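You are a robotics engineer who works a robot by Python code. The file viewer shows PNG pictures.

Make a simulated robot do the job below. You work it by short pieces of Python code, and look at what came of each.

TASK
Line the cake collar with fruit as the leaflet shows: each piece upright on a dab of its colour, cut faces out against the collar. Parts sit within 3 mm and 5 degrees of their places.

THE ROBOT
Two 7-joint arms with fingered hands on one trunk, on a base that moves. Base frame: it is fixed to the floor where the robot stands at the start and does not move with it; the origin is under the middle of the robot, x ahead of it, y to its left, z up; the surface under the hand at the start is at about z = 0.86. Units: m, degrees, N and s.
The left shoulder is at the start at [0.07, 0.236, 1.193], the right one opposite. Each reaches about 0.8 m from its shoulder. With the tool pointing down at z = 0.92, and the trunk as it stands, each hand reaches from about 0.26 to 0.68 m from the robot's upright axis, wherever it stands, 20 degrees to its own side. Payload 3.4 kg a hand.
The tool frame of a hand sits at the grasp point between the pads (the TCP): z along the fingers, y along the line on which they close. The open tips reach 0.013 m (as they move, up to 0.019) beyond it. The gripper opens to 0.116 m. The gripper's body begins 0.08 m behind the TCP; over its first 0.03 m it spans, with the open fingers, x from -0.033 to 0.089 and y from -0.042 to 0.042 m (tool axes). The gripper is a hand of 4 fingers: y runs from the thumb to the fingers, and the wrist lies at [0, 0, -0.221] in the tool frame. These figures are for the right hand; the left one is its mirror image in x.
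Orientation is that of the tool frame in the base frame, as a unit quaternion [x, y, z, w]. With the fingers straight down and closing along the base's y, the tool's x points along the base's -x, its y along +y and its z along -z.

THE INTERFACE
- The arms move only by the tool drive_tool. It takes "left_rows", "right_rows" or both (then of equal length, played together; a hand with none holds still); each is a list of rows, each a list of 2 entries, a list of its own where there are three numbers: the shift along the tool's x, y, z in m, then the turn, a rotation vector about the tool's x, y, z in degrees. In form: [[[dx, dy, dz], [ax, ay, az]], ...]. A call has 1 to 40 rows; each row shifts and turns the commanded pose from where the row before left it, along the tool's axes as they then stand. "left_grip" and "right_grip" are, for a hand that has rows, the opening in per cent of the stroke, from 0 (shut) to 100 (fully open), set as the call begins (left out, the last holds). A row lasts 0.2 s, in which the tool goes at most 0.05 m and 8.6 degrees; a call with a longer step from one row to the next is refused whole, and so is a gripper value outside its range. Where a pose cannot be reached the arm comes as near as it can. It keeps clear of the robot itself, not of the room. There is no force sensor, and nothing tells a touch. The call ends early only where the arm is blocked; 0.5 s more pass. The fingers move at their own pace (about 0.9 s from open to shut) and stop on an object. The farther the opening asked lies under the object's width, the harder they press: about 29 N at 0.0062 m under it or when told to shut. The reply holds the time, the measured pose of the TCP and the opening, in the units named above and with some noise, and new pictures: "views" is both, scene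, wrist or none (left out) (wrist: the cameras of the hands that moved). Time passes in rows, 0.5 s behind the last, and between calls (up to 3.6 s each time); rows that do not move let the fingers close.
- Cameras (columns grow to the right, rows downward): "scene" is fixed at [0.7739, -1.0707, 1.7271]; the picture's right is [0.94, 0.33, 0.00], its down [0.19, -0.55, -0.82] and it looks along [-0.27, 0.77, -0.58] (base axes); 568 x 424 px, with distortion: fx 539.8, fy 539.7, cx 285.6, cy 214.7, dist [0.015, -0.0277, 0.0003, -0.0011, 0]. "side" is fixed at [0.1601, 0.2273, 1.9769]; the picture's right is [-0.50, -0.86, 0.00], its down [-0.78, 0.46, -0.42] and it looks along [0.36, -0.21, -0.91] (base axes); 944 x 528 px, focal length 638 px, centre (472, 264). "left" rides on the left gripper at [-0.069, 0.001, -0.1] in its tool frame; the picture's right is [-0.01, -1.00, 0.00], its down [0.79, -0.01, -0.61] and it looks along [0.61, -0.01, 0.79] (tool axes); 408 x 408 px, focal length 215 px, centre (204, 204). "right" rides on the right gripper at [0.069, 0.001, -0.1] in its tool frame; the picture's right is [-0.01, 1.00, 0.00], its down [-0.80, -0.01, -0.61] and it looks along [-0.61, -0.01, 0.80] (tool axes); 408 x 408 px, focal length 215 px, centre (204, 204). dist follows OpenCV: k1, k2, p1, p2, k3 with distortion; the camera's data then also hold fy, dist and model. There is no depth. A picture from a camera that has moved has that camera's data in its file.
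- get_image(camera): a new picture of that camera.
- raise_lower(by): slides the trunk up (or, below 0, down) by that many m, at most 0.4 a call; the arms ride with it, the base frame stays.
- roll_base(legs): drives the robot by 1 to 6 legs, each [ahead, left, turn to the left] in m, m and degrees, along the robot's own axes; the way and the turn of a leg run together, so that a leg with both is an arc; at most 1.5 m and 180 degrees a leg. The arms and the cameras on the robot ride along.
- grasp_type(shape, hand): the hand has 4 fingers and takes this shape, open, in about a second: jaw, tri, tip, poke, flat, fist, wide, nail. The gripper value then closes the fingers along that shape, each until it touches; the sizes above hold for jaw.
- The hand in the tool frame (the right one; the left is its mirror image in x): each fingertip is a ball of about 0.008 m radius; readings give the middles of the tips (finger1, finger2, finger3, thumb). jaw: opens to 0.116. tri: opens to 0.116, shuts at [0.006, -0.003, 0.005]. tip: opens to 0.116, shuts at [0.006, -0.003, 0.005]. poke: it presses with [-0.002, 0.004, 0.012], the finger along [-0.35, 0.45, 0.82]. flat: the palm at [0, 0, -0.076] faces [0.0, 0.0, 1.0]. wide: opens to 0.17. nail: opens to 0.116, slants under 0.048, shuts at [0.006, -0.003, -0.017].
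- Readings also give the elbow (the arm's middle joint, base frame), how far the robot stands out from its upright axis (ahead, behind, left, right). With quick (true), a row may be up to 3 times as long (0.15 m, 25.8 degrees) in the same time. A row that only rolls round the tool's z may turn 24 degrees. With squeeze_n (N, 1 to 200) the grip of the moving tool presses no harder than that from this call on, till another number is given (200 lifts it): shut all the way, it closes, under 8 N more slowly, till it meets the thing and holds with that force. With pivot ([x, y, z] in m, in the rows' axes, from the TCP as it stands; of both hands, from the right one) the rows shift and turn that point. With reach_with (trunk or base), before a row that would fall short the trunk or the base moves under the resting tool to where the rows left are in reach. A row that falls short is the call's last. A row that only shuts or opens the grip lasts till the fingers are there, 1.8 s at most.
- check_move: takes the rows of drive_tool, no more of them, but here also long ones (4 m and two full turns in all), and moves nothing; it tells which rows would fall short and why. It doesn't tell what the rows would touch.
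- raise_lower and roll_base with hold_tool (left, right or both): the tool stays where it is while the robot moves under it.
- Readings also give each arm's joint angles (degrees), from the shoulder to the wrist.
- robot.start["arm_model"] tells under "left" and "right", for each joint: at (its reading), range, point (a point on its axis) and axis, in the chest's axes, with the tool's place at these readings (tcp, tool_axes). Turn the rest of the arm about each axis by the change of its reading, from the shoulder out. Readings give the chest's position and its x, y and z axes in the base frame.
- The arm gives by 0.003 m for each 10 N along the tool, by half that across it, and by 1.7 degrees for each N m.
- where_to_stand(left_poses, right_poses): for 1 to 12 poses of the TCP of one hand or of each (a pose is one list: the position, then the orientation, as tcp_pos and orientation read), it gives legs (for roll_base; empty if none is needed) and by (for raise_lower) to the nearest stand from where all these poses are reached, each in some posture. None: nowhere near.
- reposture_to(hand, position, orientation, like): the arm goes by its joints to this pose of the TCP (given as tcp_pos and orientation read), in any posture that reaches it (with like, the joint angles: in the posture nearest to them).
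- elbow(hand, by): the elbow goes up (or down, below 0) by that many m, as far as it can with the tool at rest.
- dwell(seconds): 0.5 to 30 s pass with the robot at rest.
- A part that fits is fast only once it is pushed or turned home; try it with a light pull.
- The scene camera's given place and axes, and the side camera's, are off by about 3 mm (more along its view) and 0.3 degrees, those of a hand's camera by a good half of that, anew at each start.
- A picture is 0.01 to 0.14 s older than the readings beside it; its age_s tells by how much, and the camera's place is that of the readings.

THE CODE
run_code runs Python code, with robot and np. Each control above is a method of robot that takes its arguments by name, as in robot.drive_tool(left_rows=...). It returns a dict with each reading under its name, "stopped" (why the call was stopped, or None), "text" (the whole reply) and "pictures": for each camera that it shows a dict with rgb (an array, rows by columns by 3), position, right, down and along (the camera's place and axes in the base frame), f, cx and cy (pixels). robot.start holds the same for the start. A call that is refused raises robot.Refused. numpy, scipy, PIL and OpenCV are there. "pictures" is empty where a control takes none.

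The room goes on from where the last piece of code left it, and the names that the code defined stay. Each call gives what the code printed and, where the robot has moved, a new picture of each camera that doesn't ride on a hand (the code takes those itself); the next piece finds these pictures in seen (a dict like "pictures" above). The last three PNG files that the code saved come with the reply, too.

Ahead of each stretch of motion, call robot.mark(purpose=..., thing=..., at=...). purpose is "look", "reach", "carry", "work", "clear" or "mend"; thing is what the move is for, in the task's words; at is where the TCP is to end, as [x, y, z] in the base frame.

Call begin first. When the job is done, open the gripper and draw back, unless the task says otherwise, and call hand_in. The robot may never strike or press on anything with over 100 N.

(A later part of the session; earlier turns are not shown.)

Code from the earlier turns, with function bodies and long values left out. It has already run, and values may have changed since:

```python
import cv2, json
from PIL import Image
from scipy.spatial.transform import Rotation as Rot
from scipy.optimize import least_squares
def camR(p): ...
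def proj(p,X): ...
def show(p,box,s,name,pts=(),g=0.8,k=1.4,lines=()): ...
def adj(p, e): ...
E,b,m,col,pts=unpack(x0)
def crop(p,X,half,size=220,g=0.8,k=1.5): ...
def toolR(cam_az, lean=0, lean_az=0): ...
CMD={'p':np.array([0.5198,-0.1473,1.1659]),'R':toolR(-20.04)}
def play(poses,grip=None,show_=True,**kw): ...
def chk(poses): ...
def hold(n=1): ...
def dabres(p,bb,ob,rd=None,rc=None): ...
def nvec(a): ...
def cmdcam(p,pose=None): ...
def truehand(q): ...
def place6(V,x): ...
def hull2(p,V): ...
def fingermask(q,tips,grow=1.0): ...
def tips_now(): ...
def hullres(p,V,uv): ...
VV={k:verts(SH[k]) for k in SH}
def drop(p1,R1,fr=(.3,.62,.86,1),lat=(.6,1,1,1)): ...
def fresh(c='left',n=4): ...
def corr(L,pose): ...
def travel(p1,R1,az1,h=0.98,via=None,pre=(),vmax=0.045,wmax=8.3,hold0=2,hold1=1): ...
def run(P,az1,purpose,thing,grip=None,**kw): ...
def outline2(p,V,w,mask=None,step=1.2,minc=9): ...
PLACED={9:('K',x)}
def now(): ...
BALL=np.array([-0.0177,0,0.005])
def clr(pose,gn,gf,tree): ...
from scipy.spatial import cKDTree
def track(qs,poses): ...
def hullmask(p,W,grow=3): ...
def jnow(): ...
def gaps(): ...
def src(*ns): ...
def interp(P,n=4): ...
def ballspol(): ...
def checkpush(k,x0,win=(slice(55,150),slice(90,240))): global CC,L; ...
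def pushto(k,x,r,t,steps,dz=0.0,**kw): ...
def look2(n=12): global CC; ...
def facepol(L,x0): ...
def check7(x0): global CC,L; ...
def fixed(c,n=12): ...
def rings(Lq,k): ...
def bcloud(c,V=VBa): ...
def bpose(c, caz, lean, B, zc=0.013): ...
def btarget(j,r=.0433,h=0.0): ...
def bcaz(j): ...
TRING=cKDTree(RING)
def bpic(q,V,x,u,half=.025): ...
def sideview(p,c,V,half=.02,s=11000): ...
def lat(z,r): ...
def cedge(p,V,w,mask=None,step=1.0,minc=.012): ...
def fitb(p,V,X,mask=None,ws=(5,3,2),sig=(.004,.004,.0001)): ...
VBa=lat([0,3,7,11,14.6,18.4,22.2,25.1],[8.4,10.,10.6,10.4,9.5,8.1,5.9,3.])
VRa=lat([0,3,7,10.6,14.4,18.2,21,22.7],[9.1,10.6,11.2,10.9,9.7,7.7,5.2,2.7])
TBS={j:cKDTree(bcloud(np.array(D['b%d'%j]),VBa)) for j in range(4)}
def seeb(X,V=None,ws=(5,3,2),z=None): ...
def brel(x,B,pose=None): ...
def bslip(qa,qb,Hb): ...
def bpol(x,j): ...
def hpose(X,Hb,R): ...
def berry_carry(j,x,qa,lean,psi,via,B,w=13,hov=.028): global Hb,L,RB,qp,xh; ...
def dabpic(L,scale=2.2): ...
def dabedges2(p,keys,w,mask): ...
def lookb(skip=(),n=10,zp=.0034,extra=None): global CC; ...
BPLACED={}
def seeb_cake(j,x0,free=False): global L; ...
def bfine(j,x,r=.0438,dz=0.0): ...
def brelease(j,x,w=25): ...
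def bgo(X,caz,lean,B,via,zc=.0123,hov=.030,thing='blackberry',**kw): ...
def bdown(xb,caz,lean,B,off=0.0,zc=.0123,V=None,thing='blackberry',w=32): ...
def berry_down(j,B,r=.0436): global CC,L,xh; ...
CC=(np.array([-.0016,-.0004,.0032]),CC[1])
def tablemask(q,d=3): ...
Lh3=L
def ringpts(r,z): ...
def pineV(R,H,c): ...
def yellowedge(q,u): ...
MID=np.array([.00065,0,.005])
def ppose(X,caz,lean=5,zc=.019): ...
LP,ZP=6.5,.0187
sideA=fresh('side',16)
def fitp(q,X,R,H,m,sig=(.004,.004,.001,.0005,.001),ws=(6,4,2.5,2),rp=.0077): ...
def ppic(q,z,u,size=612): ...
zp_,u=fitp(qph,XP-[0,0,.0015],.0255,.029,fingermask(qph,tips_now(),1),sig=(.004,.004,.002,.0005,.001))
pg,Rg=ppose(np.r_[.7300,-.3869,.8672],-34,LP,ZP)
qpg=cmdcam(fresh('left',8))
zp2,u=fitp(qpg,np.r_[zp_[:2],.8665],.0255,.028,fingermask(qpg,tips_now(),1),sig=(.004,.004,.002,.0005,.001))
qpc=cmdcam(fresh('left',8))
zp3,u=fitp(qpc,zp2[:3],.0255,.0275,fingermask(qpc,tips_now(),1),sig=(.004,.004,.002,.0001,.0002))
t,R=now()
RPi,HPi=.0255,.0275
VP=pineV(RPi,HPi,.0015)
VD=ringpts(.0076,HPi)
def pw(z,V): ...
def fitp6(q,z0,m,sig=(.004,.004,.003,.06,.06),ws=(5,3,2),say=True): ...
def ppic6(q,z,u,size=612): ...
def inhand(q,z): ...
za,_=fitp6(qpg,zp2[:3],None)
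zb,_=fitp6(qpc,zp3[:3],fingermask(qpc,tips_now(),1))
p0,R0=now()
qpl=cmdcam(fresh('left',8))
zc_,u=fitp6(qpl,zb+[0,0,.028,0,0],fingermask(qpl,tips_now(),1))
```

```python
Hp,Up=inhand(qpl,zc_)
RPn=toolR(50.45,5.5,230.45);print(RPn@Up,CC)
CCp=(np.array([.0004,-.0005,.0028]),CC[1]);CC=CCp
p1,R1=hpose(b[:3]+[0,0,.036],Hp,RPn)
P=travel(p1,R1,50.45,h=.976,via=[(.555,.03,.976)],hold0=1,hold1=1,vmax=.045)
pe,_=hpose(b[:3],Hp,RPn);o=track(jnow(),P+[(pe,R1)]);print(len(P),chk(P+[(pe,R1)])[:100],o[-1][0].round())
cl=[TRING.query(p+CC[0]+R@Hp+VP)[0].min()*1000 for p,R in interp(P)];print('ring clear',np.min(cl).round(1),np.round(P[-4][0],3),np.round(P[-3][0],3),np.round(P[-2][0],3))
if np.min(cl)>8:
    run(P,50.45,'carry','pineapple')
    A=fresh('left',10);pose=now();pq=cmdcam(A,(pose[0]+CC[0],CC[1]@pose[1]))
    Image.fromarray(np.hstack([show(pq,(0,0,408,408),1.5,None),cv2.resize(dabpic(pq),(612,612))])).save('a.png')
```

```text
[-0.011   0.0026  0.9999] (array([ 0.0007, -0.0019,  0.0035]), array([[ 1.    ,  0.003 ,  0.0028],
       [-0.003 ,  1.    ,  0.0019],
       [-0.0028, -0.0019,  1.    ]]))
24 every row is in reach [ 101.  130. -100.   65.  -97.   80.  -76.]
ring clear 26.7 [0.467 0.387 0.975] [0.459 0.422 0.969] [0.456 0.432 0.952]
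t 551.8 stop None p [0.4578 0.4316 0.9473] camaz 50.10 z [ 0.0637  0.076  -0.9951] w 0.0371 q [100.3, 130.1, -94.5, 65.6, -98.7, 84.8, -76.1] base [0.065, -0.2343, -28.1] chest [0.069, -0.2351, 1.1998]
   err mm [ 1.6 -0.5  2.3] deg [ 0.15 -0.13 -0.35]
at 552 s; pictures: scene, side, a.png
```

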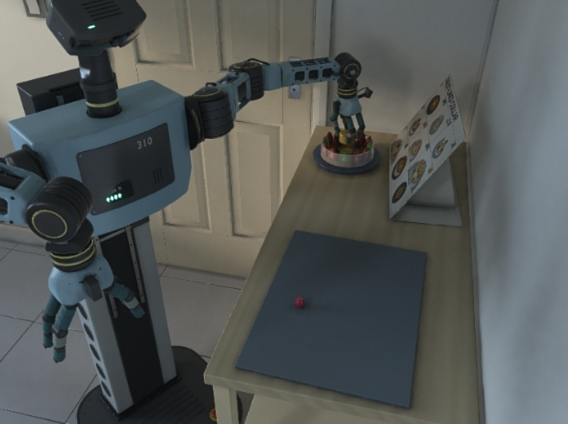

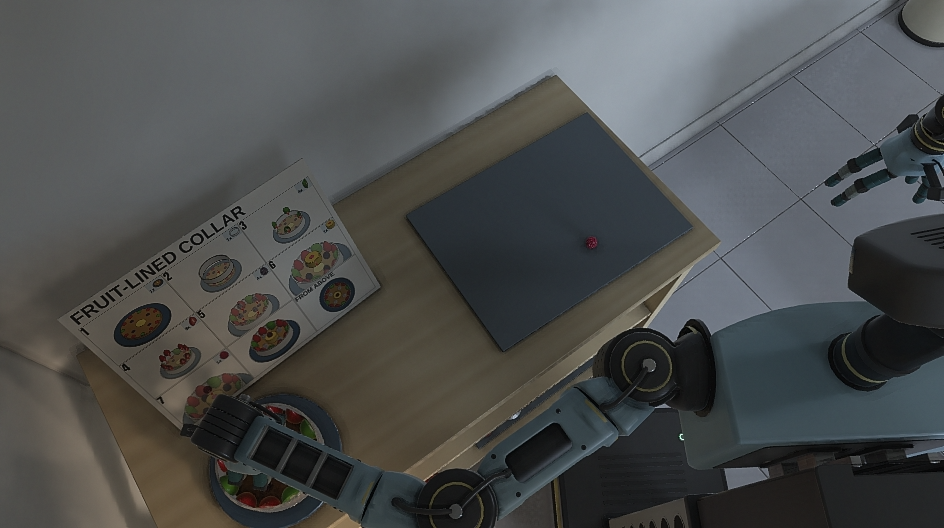

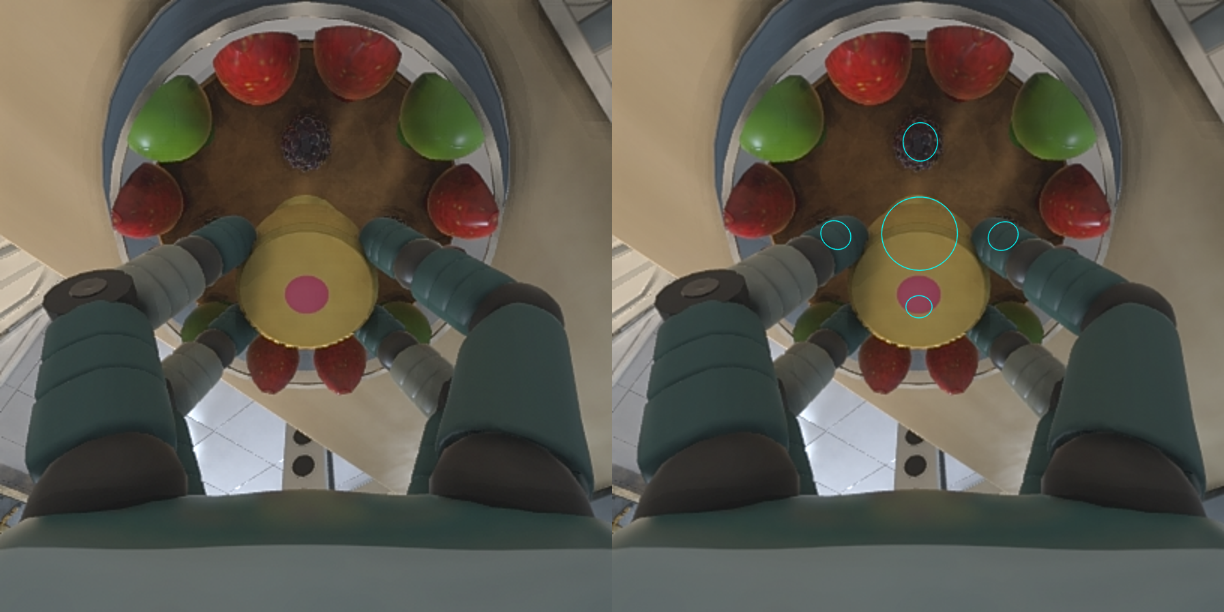

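```python
def regfruit(p,mask,sg=(.002,.002,.0015),sr=.15,ws=(4,2.5,1.5),dab=True,say=True,skipb=()):
    R=camR(p);sg=np.array(sg);z=np.zeros(6);ee=lambda z:np.r_[R@(z[:3]*sg),z[3:]*np.radians(sr)]
    objs=[('o%d'%k,place6(VV[kd],x)) for k,(kd,x) in sorted(PLACED.items())]+[('b%d'%j,VBa+x) for j,x in BPLACED.items() if j not in skipb]
    objs=[(n,V) for n,V in objs if (lambda u:0<u[0]<408 and 0<u[1]<320)(proj(p,V.mean(0))[0])]
    for w in ws:
        q=adj(p,ee(z));ob=[]
        for n,V in objs:
            try: u=outline2(q,V,w,mask) if n[0]=='o' else cedge(q,V,w,mask)
            except Exception as e: continue
            if len(u)>=15: ob.append((n,V,u))
        od=dabedges2(q,['c'],w,mask) if dab else []
        def f(z):
            q=adj(p,ee(z));r=[hullres(q,V,u)/.6*min(1,np.sqrt(40/len(u)))*.5 for n,V,u in ob]
            return np.r_[np.concatenate(r),dabres(q,b,od)/.4 if od else [],z]
        s=least_squares(f,z,loss='soft_l1',f_scale=.5);z=s.x
    Lq=adj(p,ee(z))
    if say: print('reg shift',(z[:3]*sg*1000).round(1),'rot',(z[3:]*sr).round(2),{n:(len(u),round(float(np.median(hullres(Lq,V,u))),2)) for n,V,u in ob},[(len(u),np.round(np.mean(dabres(Lq,b,od)),2)) for k,u in od])
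    return Lq,ob
def cpol(x,caz=50.45):
    d=(np.array(x[:3])-b[:3])*1000;e=nvec(np.radians(caz));return 'toward cam %.1f  left %.1f  h %.1f  (dx %.1f dy %.1f)'%(d@e,d@np.array([-e[1],e[0],0]),d[2],d[0],d[1])
# self-test on the dab-registered picture
mt=np.zeros((816,816),bool);mt[2*142:,2*20:2*390]=True
Lt,_=regfruit(Lh3,mt,dab=False)
th=truehand(pq);z0=np.r_[th[0]+th[1]@Hp,0,0]
mf=fingermask(pq,tips_now(),1);zq,u=fitp6(pq,z0,mf,sig=(.001,.001,.001,.02,.02));print(inhand(pq,zq))
m=mf|hullmask(pq,pw(zq,VP),3)
for dab in (False,True):
    Lp,ob=regfruit(pq,m,dab=dab);th=truehand(Lp);print(cpol(th[0]+th[1]@inhand(pq,zq)[0]),(corr(Lp,pose)[0]*1000).round(1))
Image.fromarray(np.hstack([ppic6(pq,zq,u),cv2.resize(dabpic(Lp),(612,612))])).save('a.png')
```

```text
reg shift [-0.5  0.3 -0.6] rot [-0.07  0.24  0.1 ] {'o1': (33, 0.65), 'o2': (131, 0.4), 'o3': (55, 0.99), 'o6': (111, 0.47), 'o7': (165, 0.44), 'o8': (38, 0.3), 'b0': (85, 0.22), 'b2': (88, 0.57), 'b1': (142, 0.34)} []
pine [457.2 432.6 926. ] tilt [ 0.2 -0.2] med 0.17 160 86
(array([0.0008, 0.0002, 0.0217]), array([-0.0878,  0.002 , -0.9961]))
reg shift [-0.4 -1.  -0.1] rot [0.14 0.09 0.28] {'o0': (21, 0.32), 'o2': (117, 0.59), 'o3': (103, 0.41), 'o4': (142, 0.29), 'o5': (140, 0.67), 'o6': (121, 0.59), 'o7': (110, 0.49), 'o9': (26, 0.08), 'o10': (59, -0.12), 'o11': (58, -0.04), 'b1': (105, -0.11)} []
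toward cam 0.8  left -0.4  h 37.6  (dx 0.8 dy 0.4) [ 0.3 -1.4  2.6]
reg shift [-0.4 -1.  -0.1] rot [0.14 0.09 0.28] {'o0': (21, 0.32), 'o2': (117, 0.59), 'o3': (103, 0.41), 'o4': (142, 0.29), 'o5': (140, 0.67), 'o6': (121, 0.59), 'o7': (110, 0.49), 'o9': (26, 0.08), 'o10': (59, -0.12), 'o11': (58, -0.04), 'b1': (105, -0.11)} []
toward cam 0.8  left -0.4  h 37.6  (dx 0.8 dy 0.4) [ 0.3 -1.4  2.6]
at 552 s; pictures: a.png
```

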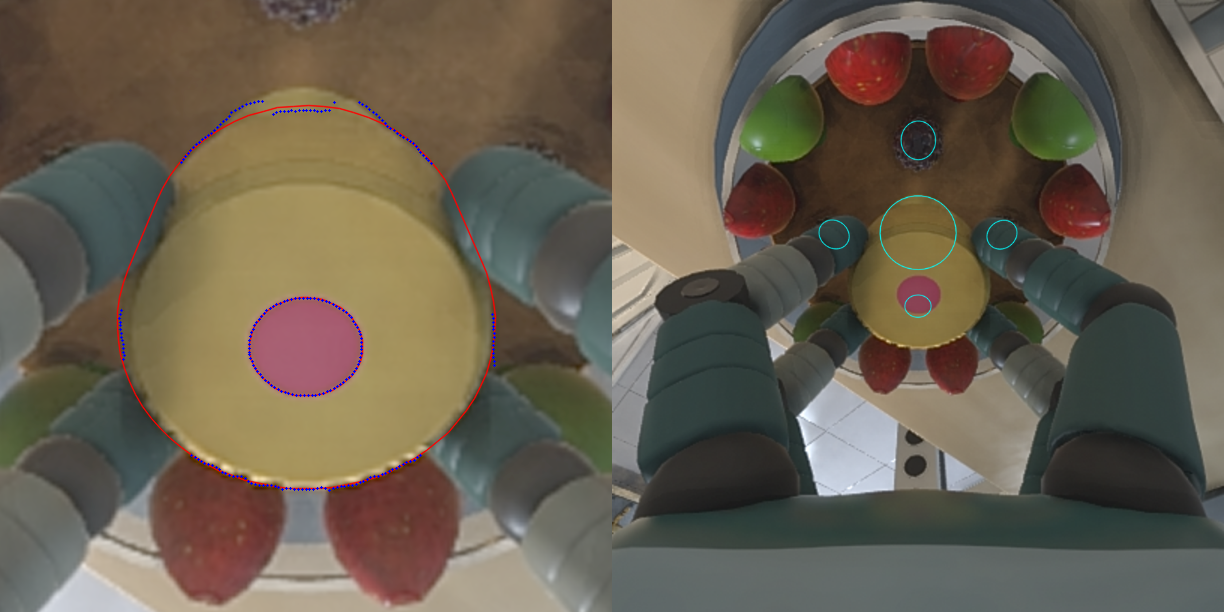

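```python
def pinkpx(q):
    im=q['f32'];w=((im[...,0]-im[...,1])/(im.sum(2)+1));k=np.zeros(w.shape,bool);k[175:220,180:230]=True
    lo=np.median(w[178:182,200:210]);hi=np.median(w[193:199,201:207]);f=((w-lo)/(hi-lo)).clip(0,1);f[f<.15]=0;f[f>.85]=1;f*=k;yy,xx=np.mgrid[:408,:408];return np.round([(f*xx).sum()/f.sum(),(f*yy).sum()/f.sum(),np.sqrt(f.sum()/np.pi)],2)
print(pinkpx(qpc),pinkpx(qpl),pinkpx(pq))
th=truehand(Lp);print(cpol(th[0]+th[1]@Hp),th[1]@Up)
CC=corr(Lp,pose);CC=(np.r_[CC[0][:2],.0032],CC[1])
p1,R1=hpose(b[:3]+[0,0,-.0003],Hp,RPn);ps=(p1+CC[0],CC[1]@R1)
print((p1-CMD['p'])*1000,clr(ps,*gaps(),TRING),[float(clr(ps,*gaps(),TBS[j]).min()) for j in range(4)])
run(drop(p1,R1,fr=(.25,.55,.8,.94,1),lat=(.7,1,1,1,1)),50.45,'carry','pineapple')
def seep(free=False,n=10):
    global Lp,CC,zq
    A=fresh('left',n);pose=now();pq=cmdcam(A,(pose[0]+CC[0],CC[1]@pose[1]));th=truehand(pq);x0=b[:3] if free else th[0]+th[1]@Hp
    mf=fingermask(pq,tips_now(),1);m=mf|hullmask(pq,VP+x0,4)
    Lp,ob=regfruit(pq,m,dab=False);CC=corr(Lp,pose);th=truehand(Lp);print('corr',(CC[0]*1000).round(1),'by hand:',cpol(th[0]+th[1]@Hp),pinkpx(A),gaps())
    zq,u=fitp6(Lp,np.r_[x0[:2],b[2]] if free else th[0]+th[1]@Hp,mf,sig=(.003,.003,.0005,.02,.02));print('by picture:',cpol(pw(zq,np.zeros((1,3)))[0]))
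    Image.fromarray(np.hstack([ppic6(Lp,zq,u),cv2.resize(dabpic(Lp),(612,612))])).save('a.png')
seep()
```

```text
[204.02 196.63  13.62] [204.03 196.6   13.6 ] [204.03 195.88  13.68]
toward cam -0.7  left -0.6  h 35.8  (dx 0.0 dy -0.9) [-0.0127  0.005   0.9999]
[ -0.023    0.9293 -36.6996] [19.6 20.1 14.6 14.1] [7.6, 18.6, 7.1, 19.0]
t 553.3 stop None p [0.4568 0.4324 0.9103] camaz 50.11 z [ 0.0627  0.0734 -0.9953] w 0.0376 q [102.6, 129.8, -100.2, 64.0, -98.2, 80.5, -76.6] base [0.065, -0.2343, -28.1] chest [0.0692, -0.2357, 1.1946]
   err mm [ 0.6 -0.7  2. ] deg [-0.01 -0.07 -0.35]
reg shift [-0.8 -0.3 -0. ] rot [0.11 0.1  0.08] {'o0': (21, -0.05), 'o2': (93, 0.55), 'o3': (123, 0.01), 'o4': (134, 0.35), 'o5': (163, 0.83), 'o6': (124, 0.45), 'o7': (111, 0.91), 'o9': (26, 0.42), 'o10': (130, -0.13), 'o11': (121, 0.05), 'b1': (124, 0.18), 'b3': (54, 0.15)} []
corr [-0.2 -1.7  3.1] by hand: toward cam -0.5  left 0.1  h -0.4  (dx -0.4 dy -0.3) [204.78 196.03  13.7 ] (np.float64(35.2), np.float64(35.0))
pine [457.2 432.6 891.4] tilt [-0.7  0.5] med 0.32 165 88
by picture: toward cam 1.1  left 0.2  h 3.1  (dx 0.6 dy 1.0)
at 553 s; pictures: scene, side, a.png
```

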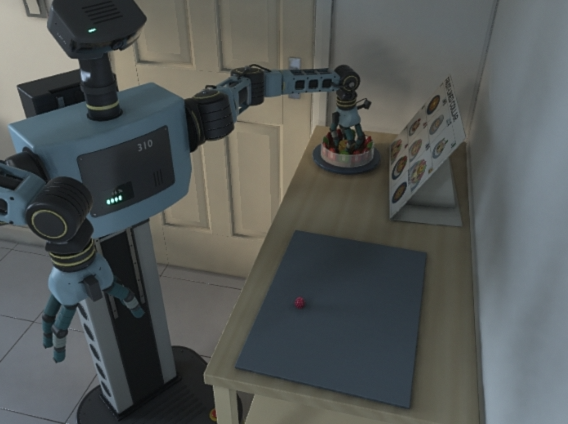

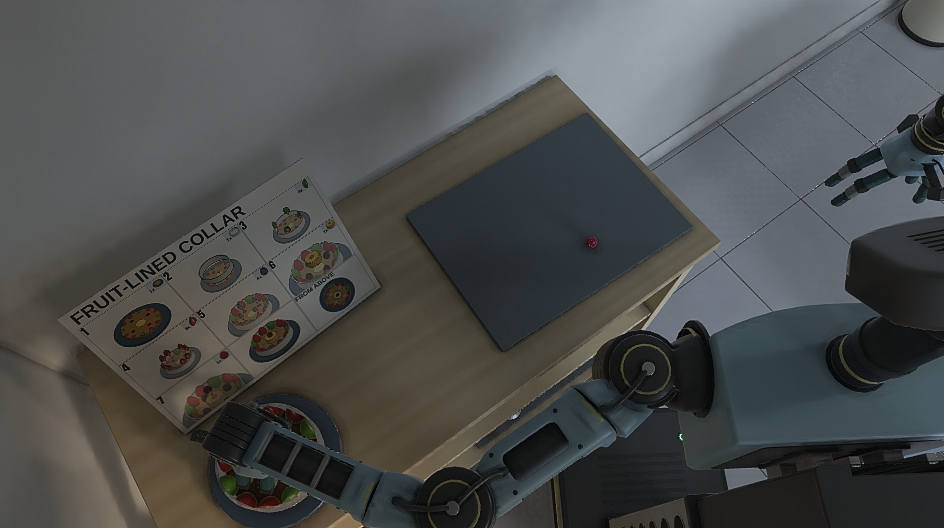

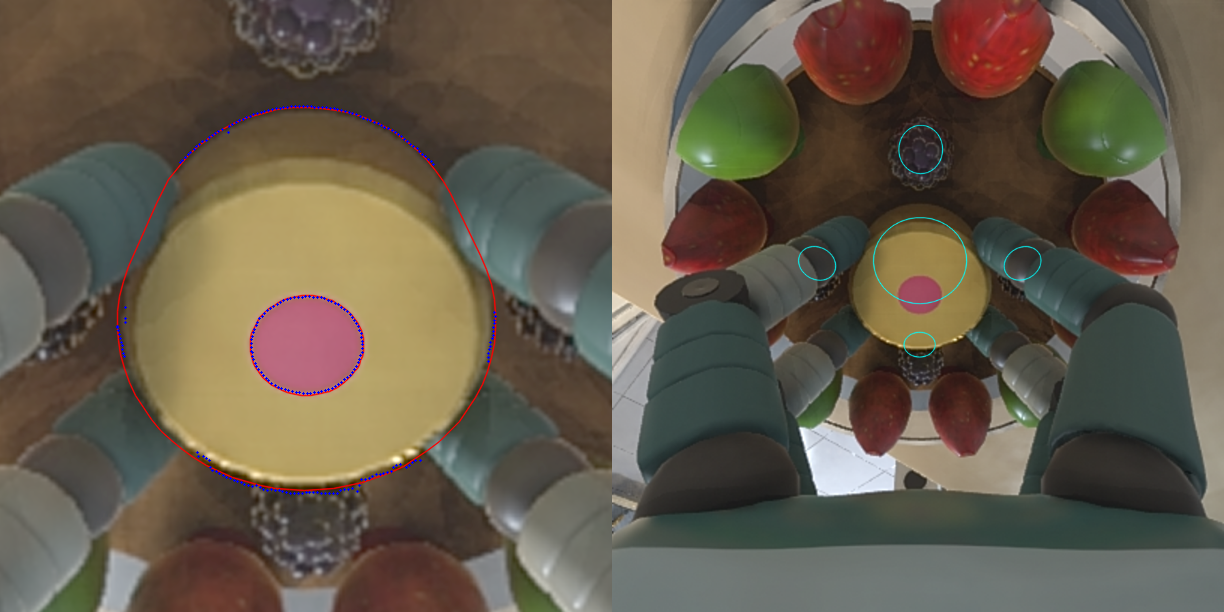

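```python
th=truehand(Lp);print([float(clr(th,48,48,TBS[j]).min()) for j in range(4)])
robot.mark(purpose='clear',thing='pineapple',at=[float(v) for v in CMD['p']]);play(hold(1),grip=48/1.16)
seep(free=True);Lpf=Lp
```

```text
[3.9, 23.8, 4.0, 22.8]
t 554.5 stop None p [0.4568 0.4324 0.9103] camaz 50.11 z [ 0.0627  0.0734 -0.9953] w 0.0476 q [102.6, 129.8, -100.2, 64.0, -98.2, 80.5, -76.6] base [0.065, -0.2343, -28.1] chest [0.0692, -0.2356, 1.1946]
   err mm [ 0.6 -0.7  2. ] deg [-0.01 -0.07 -0.35]
reg shift [-0.1  0.1 -0. ] rot [0.   0.01 0.02] {'o0': (35, -0.05), 'o2': (101, 0.61), 'o3': (120, 0.07), 'o4': (133, 0.38), 'o5': (162, 0.86), 'o6': (115, 0.31), 'o7': (104, 0.9), 'o9': (38, 0.4), 'o10': (130, -0.11), 'o11': (121, -0.06), 'b0': (24, 0.25), 'b2': (31, 0.3), 'b1': (127, 0.15), 'b3': (53, -0.07)} []
corr [-0.2 -1.7  3. ] by hand: toward cam -0.5  left 0.2  h -0.5  (dx -0.4 dy -0.3) [204.7  196.09  13.7 ] (np.float64(47.2), np.float64(46.1))
pine [457.1 432.6 891. ] tilt [-0.7  0.3] med 0.39 235 87
by picture: toward cam 1.1  left 0.2  h 2.8  (dx 0.5 dy 1.0)
at 555 s; pictures: scene, side, a.png
```

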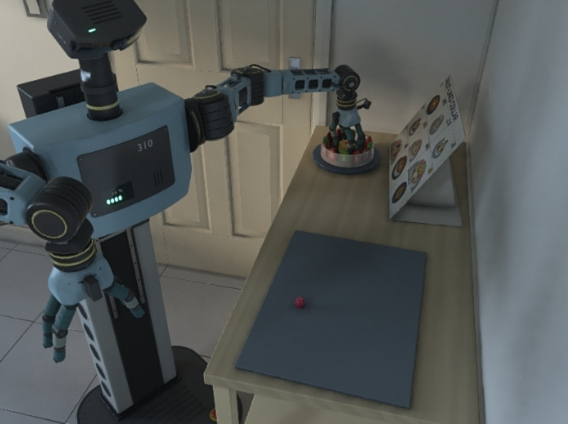

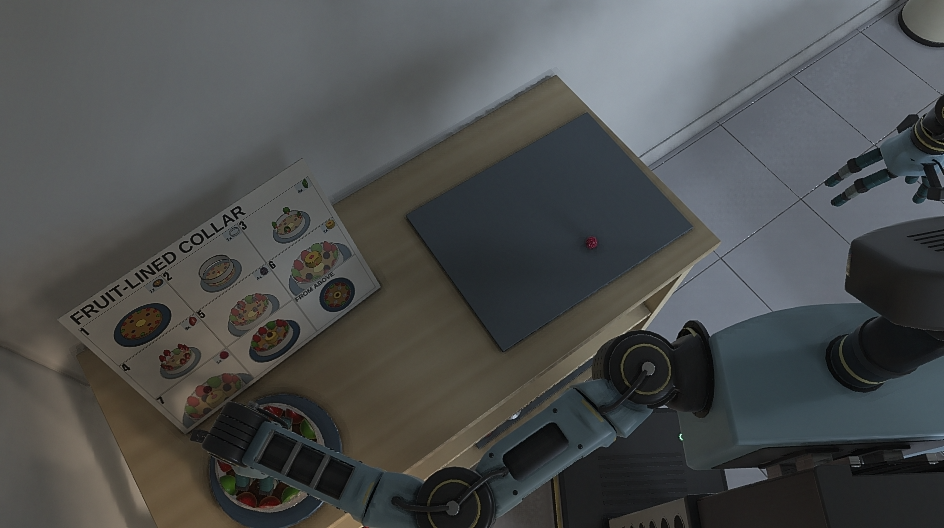

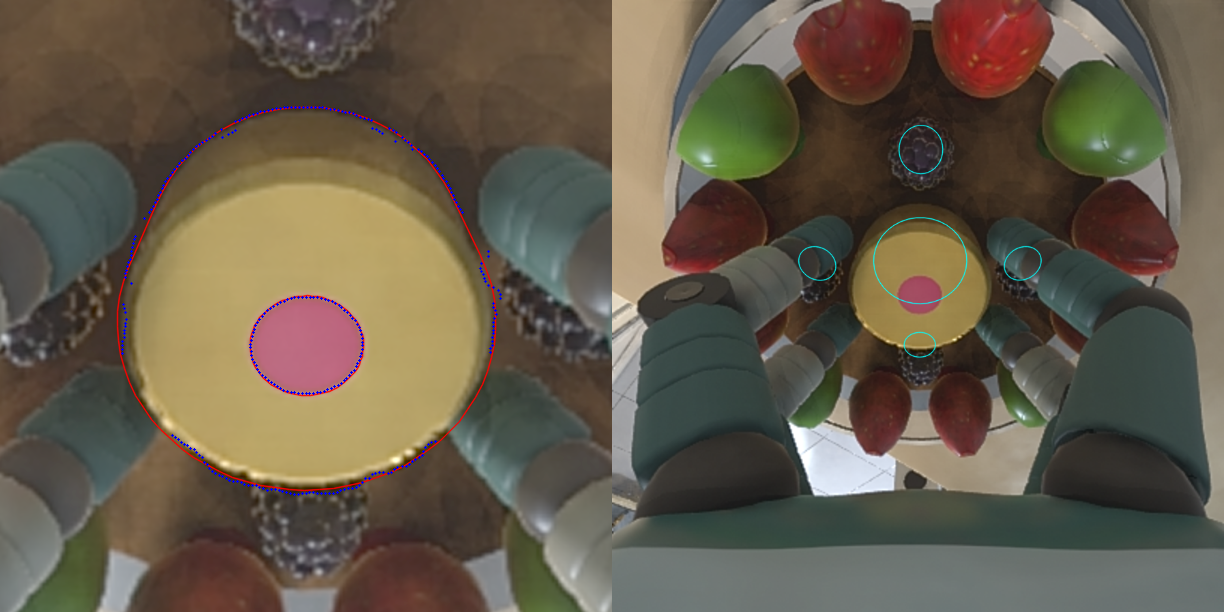

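```python
XPINE=b[:3]+[0,.0002,0]
for V in (VRa,VBa):
    zs=np.unique(V[:,2].round(5));print([(round(z*1000,1),round(float(np.linalg.norm(V[abs(V[:,2]-z)<2e-5,:2],axis=1).max()*1000),1)) for z in zs])
XR=np.array([.523,-.2555,.8678]);ims=[]
for c in ('scene','side'):
    q=fresh(c,16);im,tf=crop(q,XR+[0,0,.011],.025,408);ims.append(np.uint8(255*(im/255.)**.75))
cands=[]
for k,v in list(globals().items()):
    for w in (v if isinstance(v,(list,tuple)) else list(v.values()) if isinstance(v,dict) and 'rgb' not in v else [v]):
        if isinstance(w,dict) and 'f32' in w and w['f32'].shape[0]==408 and 'position' in w:
            d=XR-w['position']
            if d@w['along']>.03:
                u=proj(w,XR+[0,0,.011])[0]
                if 15<u[0]<393 and 15<u[1]<310 and np.linalg.norm(d)<.3:
                    c_=w['f32'][int(u[1])-2:int(u[1])+3,int(u[0])-2:int(u[0])+3].mean((0,1))
                    if c_[0]>1.4*c_[1]: cands.append((np.linalg.norm(d),k,w,np.degrees(np.arcsin(-d[2]/np.linalg.norm(d)))))
cands.sort(key=lambda t:t[0]);print([(round(c[0],3),c[1],round(c[3])) for c in cands])
for c in cands[:4]:
    im,tf=crop(c[2],XR+[0,0,.011],.025,408);ims.append(np.uint8(255*(im/255.)**.75))
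while len(ims)<6: ims.append(ims[0]*0)
Image.fromarray(np.vstack([np.hstack(ims[:3]),np.hstack(ims[3:6])])).save('b.png')
```

```text
[(np.float64(0.0), 9.1), (np.float64(3.0), 10.6), (np.float64(7.0), 11.2), (np.float64(10.6), 10.9), (np.float64(14.4), 9.7), (np.float64(18.2), 7.7), (np.float64(21.0), 5.2), (np.float64(22.7), 2.7)]
[(np.float64(0.0), 8.4), (np.float64(3.0), 10.0), (np.float64(7.0), 10.6), (np.float64(11.0), 10.4), (np.float64(14.6), 9.5), (np.float64(18.4), 8.1), (np.float64(22.2), 5.9), (np.float64(25.1), 3.0)]
[(np.float64(0.148), 'WV2', 88), (np.float64(0.151), 'q23', 87), (np.float64(0.151), 'WV', 87), (np.float64(0.152), 'A23', 87), (np.float64(0.152), 'VIEWS', 70), (np.float64(0.165), 'WV2', 56), (np.float64(0.169), 'A16', 57), (np.float64(0.169), 'A17', 57), (np.float64(0.169), 'A18', 57), (np.float64(0.169), 'A19', 57), (np.float64(0.169), 'q16', 56), (np.float64(0.169), 'WV', 56), (np.float64(0.18), 'WV2', 81), (np.float64(0.181), 'VIEWS', 72), (np.float64(0.183), 'q22', 81), (np.float64(0.183), 'WV', 81), (np.float64(0.184), 'A22', 81), (np.float64(0.184), 'WV2', 50), (np.float64(0.186), 'views', 50), (np.float64(0.186), 'qL', 50), (np.float64(0.188), 'q27', 50), (np.float64(0.188), 'WV', 50), (np.float64(0.197), 'WV2', 60), (np.float64(0.201), 'A15', 61), (np.float64(0.201), 'q15', 60), (np.float64(0.201), 'WV', 60), (np.float64(0.274), 'pL', 50), (np.float64(0.274), 'A2', 50), (np.float64(0.274), 'A2b', 50), (np.float64(0.293), 'qPine', 33), (np.float64(0.293), 'QP', 33)]
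at 555 s; pictures: b.png
```

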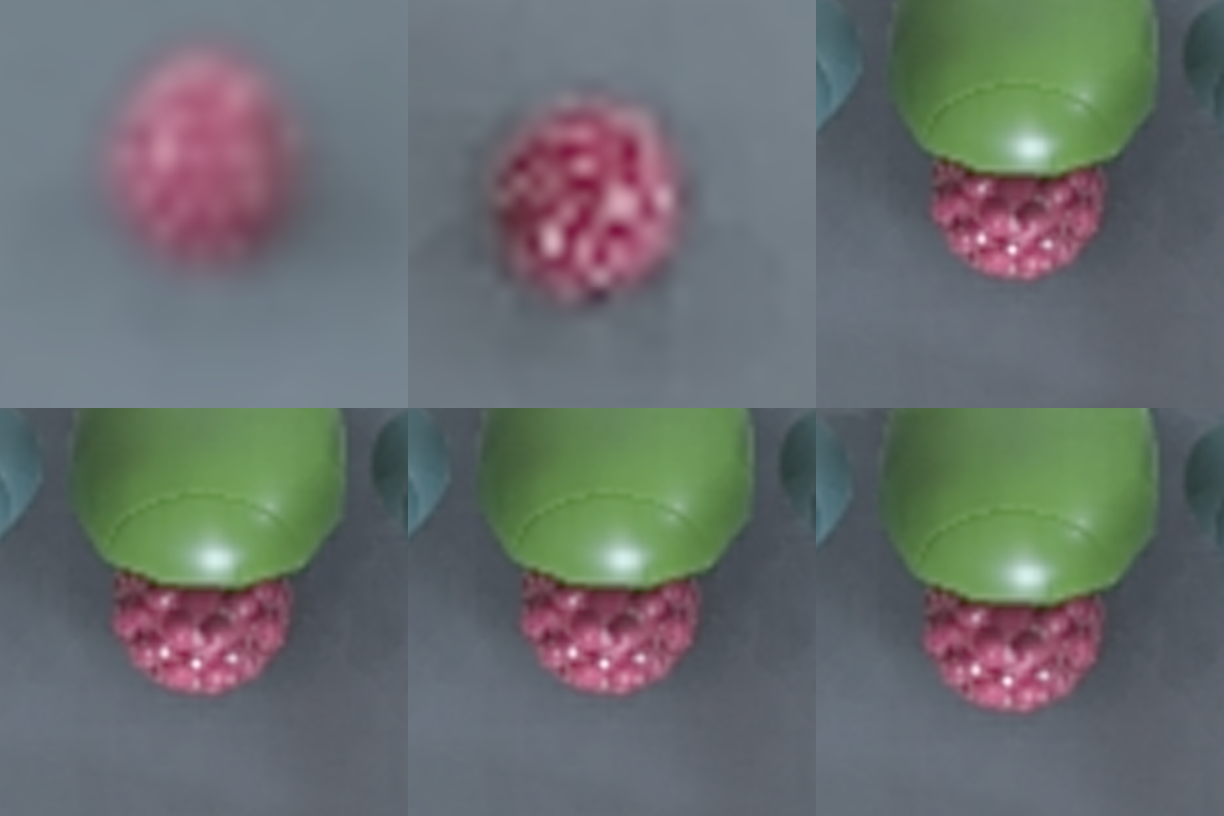

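```python
TPI=cKDTree(np.vstack([ringpts(RPi,z) for z in np.arange(0,HPi-.0014,.001)]+[ringpts(r,HPi) for r in np.arange(.001,RPi-.0014,.001)])+XPINE)
p0,R0=now();pre=[(p0+[0,0,.006],R0),(p0+[0,0,.024],R0)]
cazR=25;p1,R1=bpose(np.r_[XR[:2],.8679+.030],cazR,-3,BALL,.011)
P=travel(p1,R1,cazR,h=.968,via=[(.535,.03,.968)],pre=pre,hold0=2,hold1=1,vmax=.049);ps=bpose(np.r_[XR[:2],.8679],cazR,-3,BALL,.011)
t=chk(P+[ps]);o=track(jnow(),P+[ps]);print(len(P),t[:60],o[-1][0].round(),max(a_[0][3] for a_ in o).round())
g=gaps();C=np.array([[clr((p+CC[0],R),*g,T).min() for T in (TPI,TRING,*TBS.values())] for p,R in interp([(p0,R0)]+P)]);print(C[0],C.min(0),C[:24,0])
if 'every row' in t and C.min()>1.2:
    run(P,cazR,'reach','raspberry');xr,qr=seeb(XR,VRa,ws=(8,5,3,2));sideB=fresh('side',16)
```

```text
21 every row is in reach [  87.   54. -102.  117.  -95.   76.   26.] 132.0
[ 2.8 12.1  4.3 23.1  4.7 22.2] [ 2.8 12.1  4.3 23.1  4.7 22.2] [ 2.8  2.8  2.8  2.8  2.8  2.8  2.8  2.8  3.   4.2  6.8  9.9 11.4 13.  14.6 16.3 20.4 24.5 28.9 33.4 35.2 37.7 40.2 42. ]
t 559.8 stop None p [ 0.507  -0.2626  0.9171] camaz 24.84 z [-0.0434 -0.026  -0.9987] w 0.0476 q [92.8, 55.8, -103.0, 119.2, -91.4, 78.4, 25.9] base [0.065, -0.2343, -28.1] chest [0.0706, -0.237, 1.1921]
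   err mm [-0.2  0.3  2.3] deg [-0.23 -0.23 -0.15]
berry [ 521.7 -254.7  867.2] med 0.50 115
at 560 s; pictures: scene, side, a.png
```

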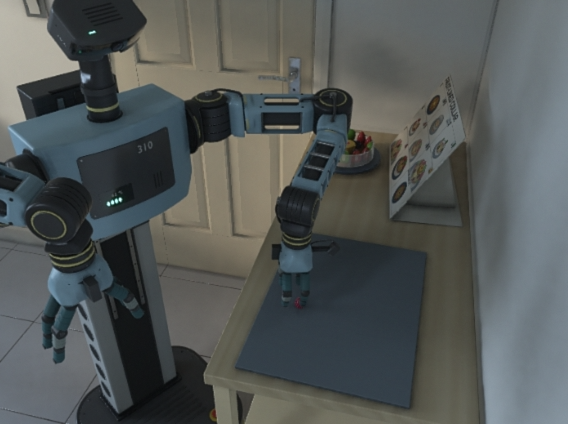

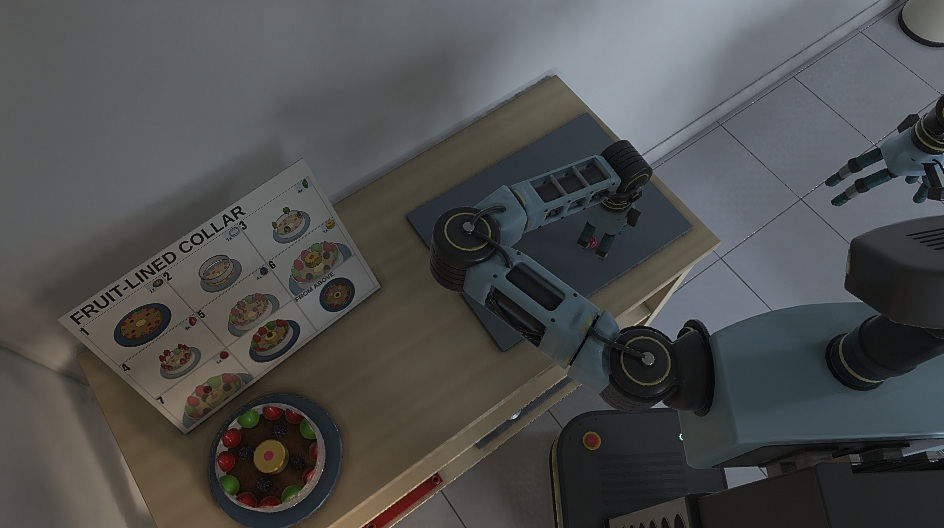

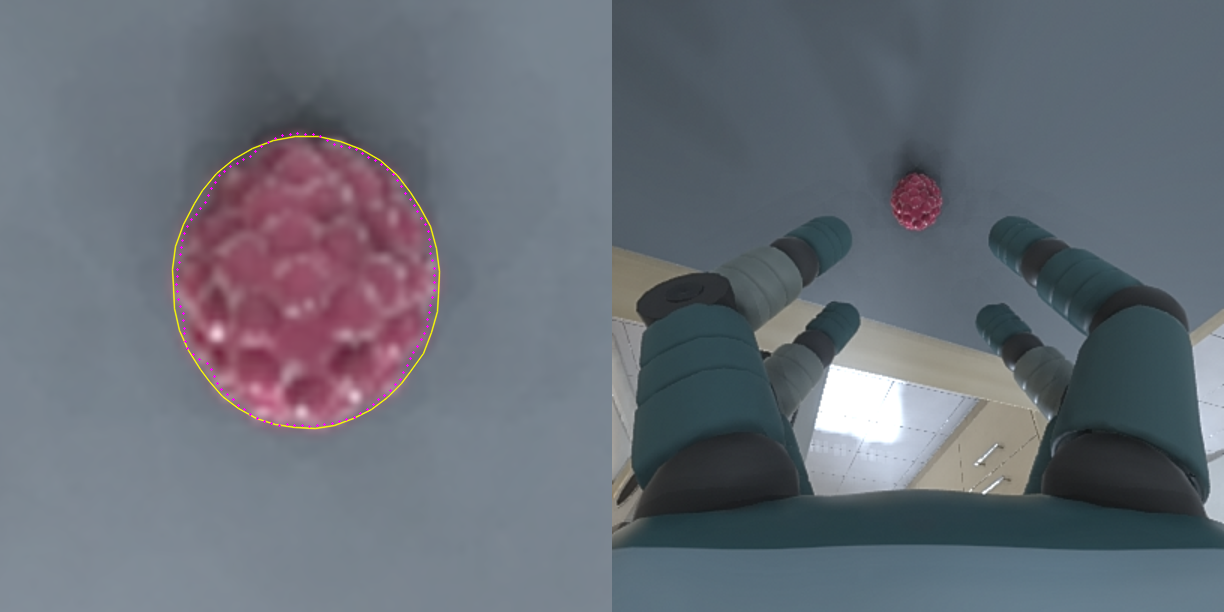

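```python
xr2,qr2=bdown(xr,cazR,-3,BALL,.0007,zc=.0108,V=VRa,thing='raspberry',w=33)
# side camera: dab (before) against pineapple (now)
def fitcirc(q,X,r,ws=(3,2,1.5)):
    x=np.array(X,float)
    for w in ws:
        u=cedge(q,ringpts(r,0)+x,w,None,step=.7) if q['f32'].shape[0]==408 else cedge_any(q,ringpts(r,0)+x,w)
        s=least_squares(lambda y:hullres(q,ringpts(r,0)+x+[y[0],y[1],0],u)-y[2]*1000,[0,0,0],x_scale=.001,loss='soft_l1',f_scale=.3);x=x+[s.x[0],s.x[1],0]
    return x,s.x[2]*1000,len(u)
def subpic(q,X,half=200):
    u=proj(q,X)[0];H_,W_=q['f32'].shape[:2];x0=int(np.clip(u[0]-204,0,W_-408));y0=int(np.clip(u[1]-204,0,H_-408));r=dict(q);r['f32']=q['f32'][y0:y0+408,x0:x0+408];r['rgb']=q['rgb'][y0:y0+408,x0:x0+408];r['cx']=q['cx']-x0;r['cy']=q['cy']-y0;return r
sA,sB=subpic(sideA,b[:3]),subpic(sideB,b[:3])
xd,o_,n_=fitcirc(sA,b[:3],.0198);print('dab in side',cpol(xd),o_,n_)
xk,o_,n_=fitcirc(sB,xd+[0,0,HPi],.0076);print('pink rel dab',cpol(xk-xd+b[:3]),o_,n_)
im,tf=crop(sB,b[:3]+[0,0,.015],.06,612);im=np.ascontiguousarray(im)
for V in (VP,VD): cv2.polylines(im,[np.int32(tf(hull2(sB,V+xd)[0]))],True,(0,255,255),1,cv2.LINE_AA)
Image.fromarray(im).save('b.png')
```

```text
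t 561.1 stop None p [ 0.5048 -0.2632  0.8865] camaz 24.73 z [-0.0439 -0.024  -0.9987] w 0.0318 q [89.4, 54.9, -104.8, 118.3, -95.3, 75.2, 26.5] base [0.065, -0.2343, -28.1] chest [0.0706, -0.2369, 1.1921]
   err mm [-0.5 -0.9  2. ] deg [-0.12 -0.21 -0.26]
berry [ 522.8 -254.2  867.3] med 0.91 141
balls rel berry (tool x, y, height) [ 1.8 -0.5 11.3] (np.float64(32.7), np.float64(32.3))
dab in side toward cam 2.0  left -1.1  h 0.0  (dx 2.1 dy 0.9) 0.17475466697195158 110
pink rel dab toward cam -0.3  left 0.2  h 27.5  (dx -0.3 dy -0.1) -0.12897089640750906 44
at 561 s; pictures: scene, side, a.png, b.png
```

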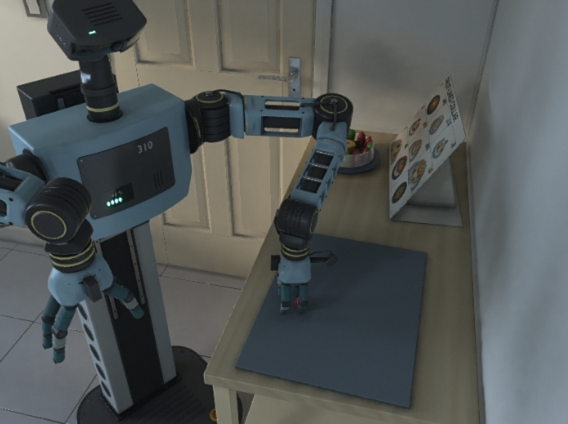

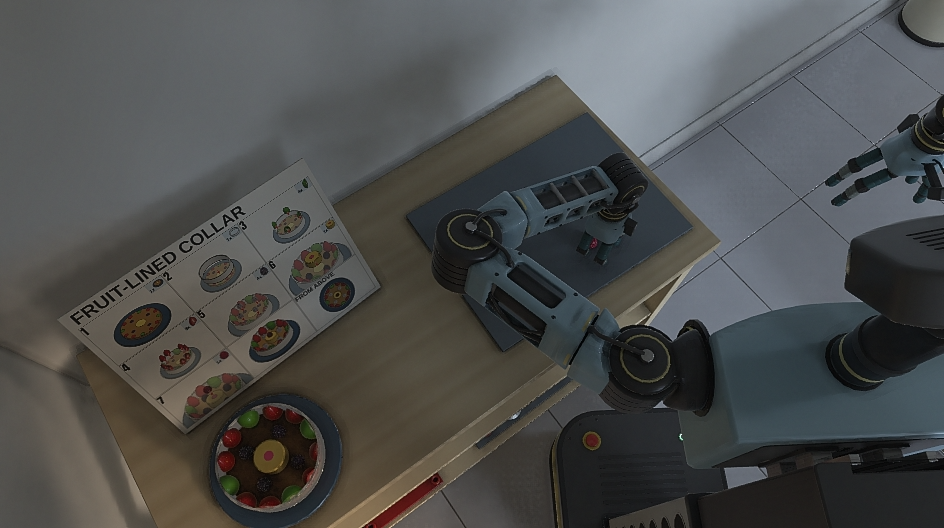

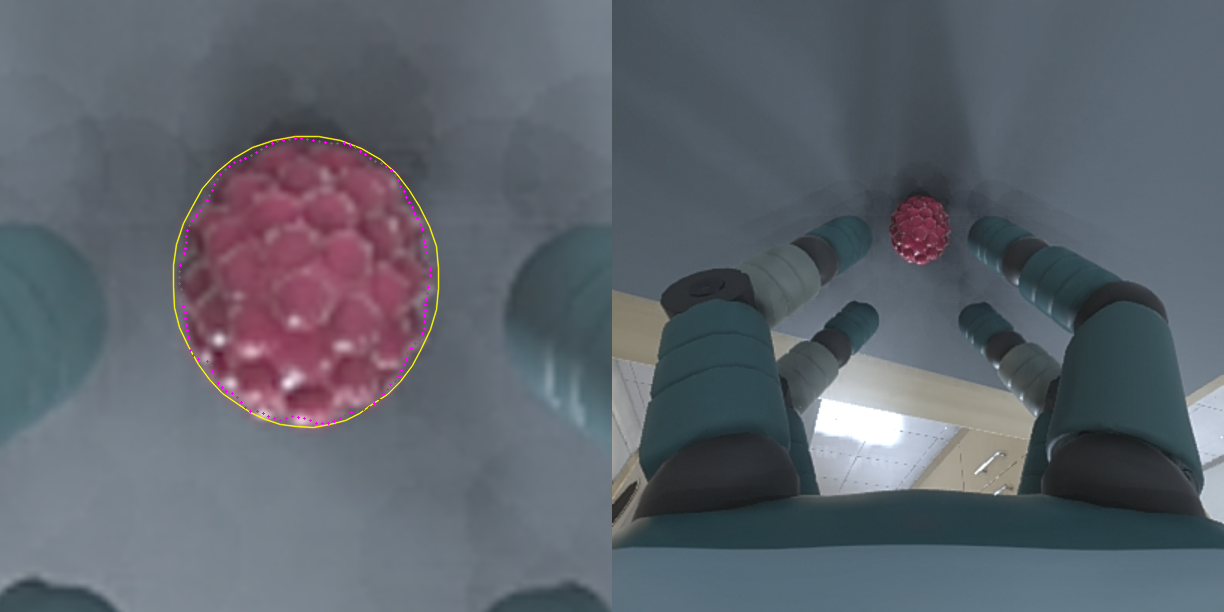

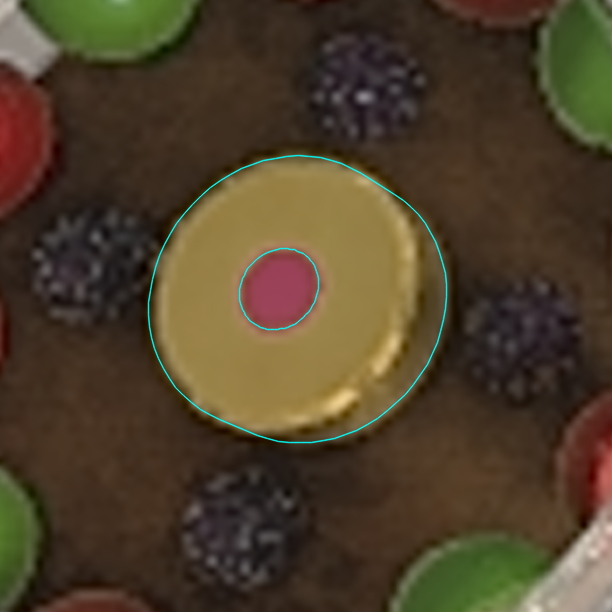

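```python
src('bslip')
VRb=VRa*[.965,.965,.99]
p0,R0=now();ex=R0[:,0]*[1,1,0];p1=p0-ex*.0014
run([(p1,R0)]*3,cazR,'reach','raspberry',grip=13,squeeze_n=2)
xr3,qr3=seeb(xr2,VRb,ws=(3,2));print(brel(xr3,BALL),gaps(),np.round(tips_now(),4))
```

```text
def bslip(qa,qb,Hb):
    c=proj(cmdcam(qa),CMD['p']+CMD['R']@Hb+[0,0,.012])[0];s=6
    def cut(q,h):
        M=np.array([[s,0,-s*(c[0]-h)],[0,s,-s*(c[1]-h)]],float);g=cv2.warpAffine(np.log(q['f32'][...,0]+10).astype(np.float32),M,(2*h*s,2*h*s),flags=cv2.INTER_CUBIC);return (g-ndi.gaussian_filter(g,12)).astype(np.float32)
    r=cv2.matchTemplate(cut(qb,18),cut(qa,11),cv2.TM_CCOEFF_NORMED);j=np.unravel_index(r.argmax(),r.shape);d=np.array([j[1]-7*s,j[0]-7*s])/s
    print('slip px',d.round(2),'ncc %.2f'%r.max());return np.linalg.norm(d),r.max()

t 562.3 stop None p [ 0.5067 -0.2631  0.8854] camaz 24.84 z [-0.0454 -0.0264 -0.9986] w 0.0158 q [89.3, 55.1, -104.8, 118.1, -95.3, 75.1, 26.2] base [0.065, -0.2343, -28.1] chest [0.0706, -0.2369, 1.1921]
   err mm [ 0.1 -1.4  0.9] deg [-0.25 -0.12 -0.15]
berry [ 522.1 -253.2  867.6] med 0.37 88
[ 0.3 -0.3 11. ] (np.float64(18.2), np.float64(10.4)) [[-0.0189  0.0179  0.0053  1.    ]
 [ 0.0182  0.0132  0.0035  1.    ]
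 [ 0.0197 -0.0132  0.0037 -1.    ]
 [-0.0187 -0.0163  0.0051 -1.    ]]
at 562 s; pictures: scene, side, a.png
```

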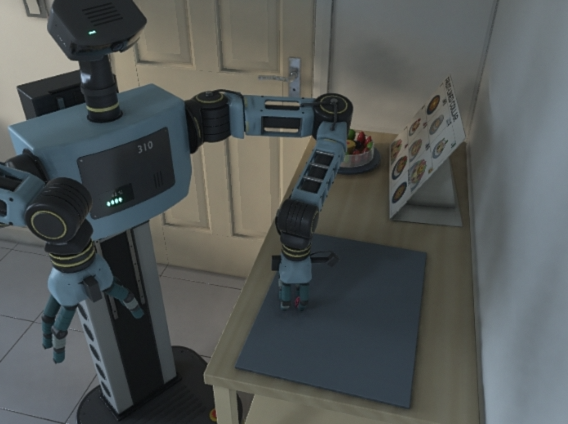

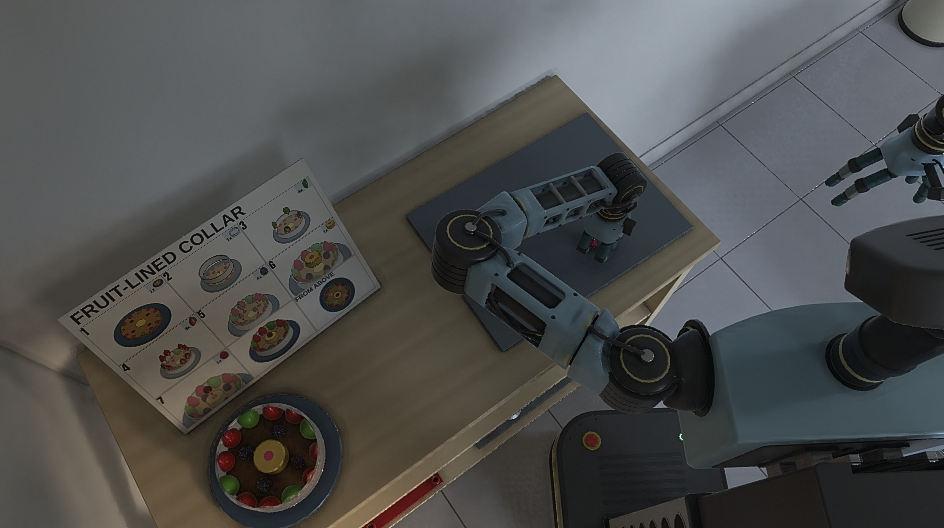

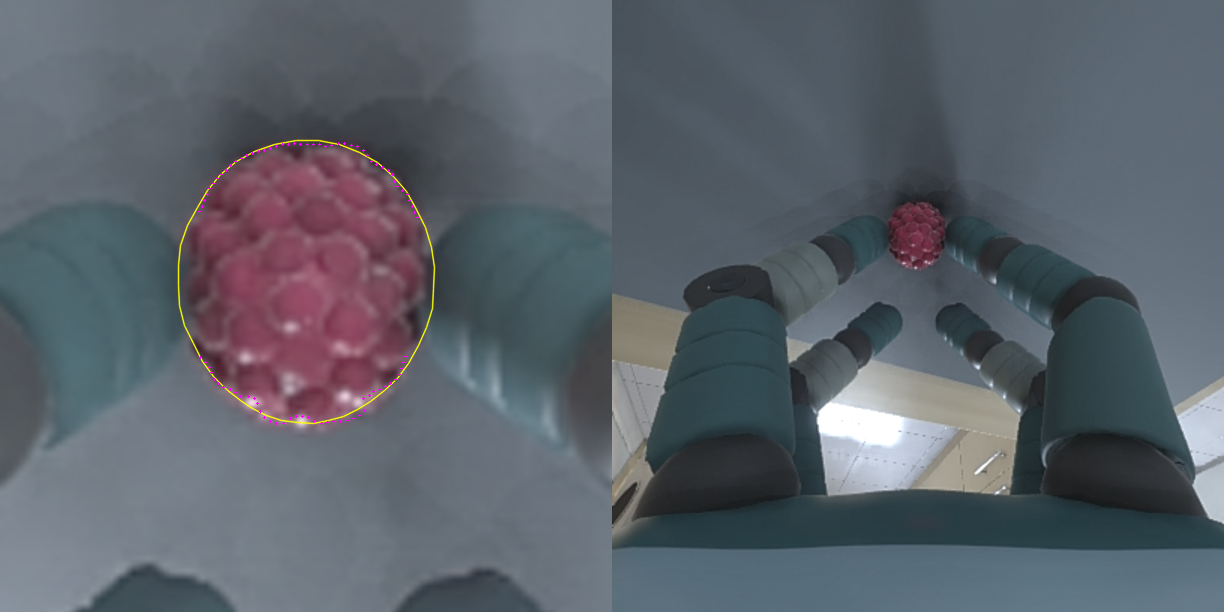

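```python
p0,R0=now();Hr=R0.T@(xr3-p0);print(Hr)
run([(p0+[0,0,h],R0) for h in (.004,.012,.024)],cazR,'carry','raspberry')
qr4=cmdcam(fresh('left',8));sl,nc=bslip(qr3,qr4,Hr);print(gaps())
if sl<2 and nc>.6:
    RR=toolR(50.45,-3,230.45);CC=(np.array([.0003,-.0012,.0026]),CC[1]);TOP=b[:3]+[0,0,HPi]
    p1,R1=hpose(TOP+[0,0,.024],Hr,RR)
    P=travel(p1,R1,50.45,h=.970,via=[(.525,.03,.970)],hold0=1,hold1=1,vmax=.042)
    print(len(P),np.round(P[-3][0],3),np.round(P[-2][0],3),np.round(P[-1][0],3),min(TRING.query(p+CC[0]+R@Hr+VRb)[0].min() for p,R in interp(P)))
    run(P,50.45,'carry','raspberry')
    A=fresh('left',10);pose=now();pq=cmdcam(A,(pose[0]+CC[0],CC[1]@pose[1]));bslip(qr4,cmdcam(A),Hr);print(gaps())
    Image.fromarray(np.hstack([show(pq,(0,0,408,408),1.5,None),crop(pq,TOP+[0,0,.01],.045,612)[0]])).save('a.png')
```

```text
[-0.0185  0.0011  0.0159]
t 563.4 stop None p [ 0.5072 -0.2615  0.9097] camaz 24.84 z [-0.045  -0.0283 -0.9986] w 0.0141 q [91.5, 56.0, -102.7, 119.4, -92.5, 78.0, 26.0] base [0.065, -0.2343, -28.1] chest [0.0705, -0.2369, 1.1921]
   err mm [0.6 0.2 1.2] deg [-0.36 -0.15 -0.14]
slip px [-0.83 -0.5 ] ncc 0.80
(np.float64(18.2), np.float64(9.7))
21 [0.449 0.4   0.967] [0.446 0.418 0.961] [0.446 0.418 0.954] 0.028183873445717916
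t 568.5 stop None p [0.4467 0.4184 0.9548] camaz 50.21 z [-0.0368 -0.0393 -0.9985] w 0.0143 q [96.8, 125.6, -92.1, 59.1, -94.6, 93.9, -78.1] base [0.065, -0.2343, -28.1] chest [0.069, -0.2353, 1.1916]
   err mm [1.1 0.  0.8] deg [ 0.05  0.19 -0.25]
slip px [-0.17 -1.5 ] ncc 0.69
(np.float64(18.2), np.float64(9.7))
at 569 s; pictures: scene, side, a.png
```

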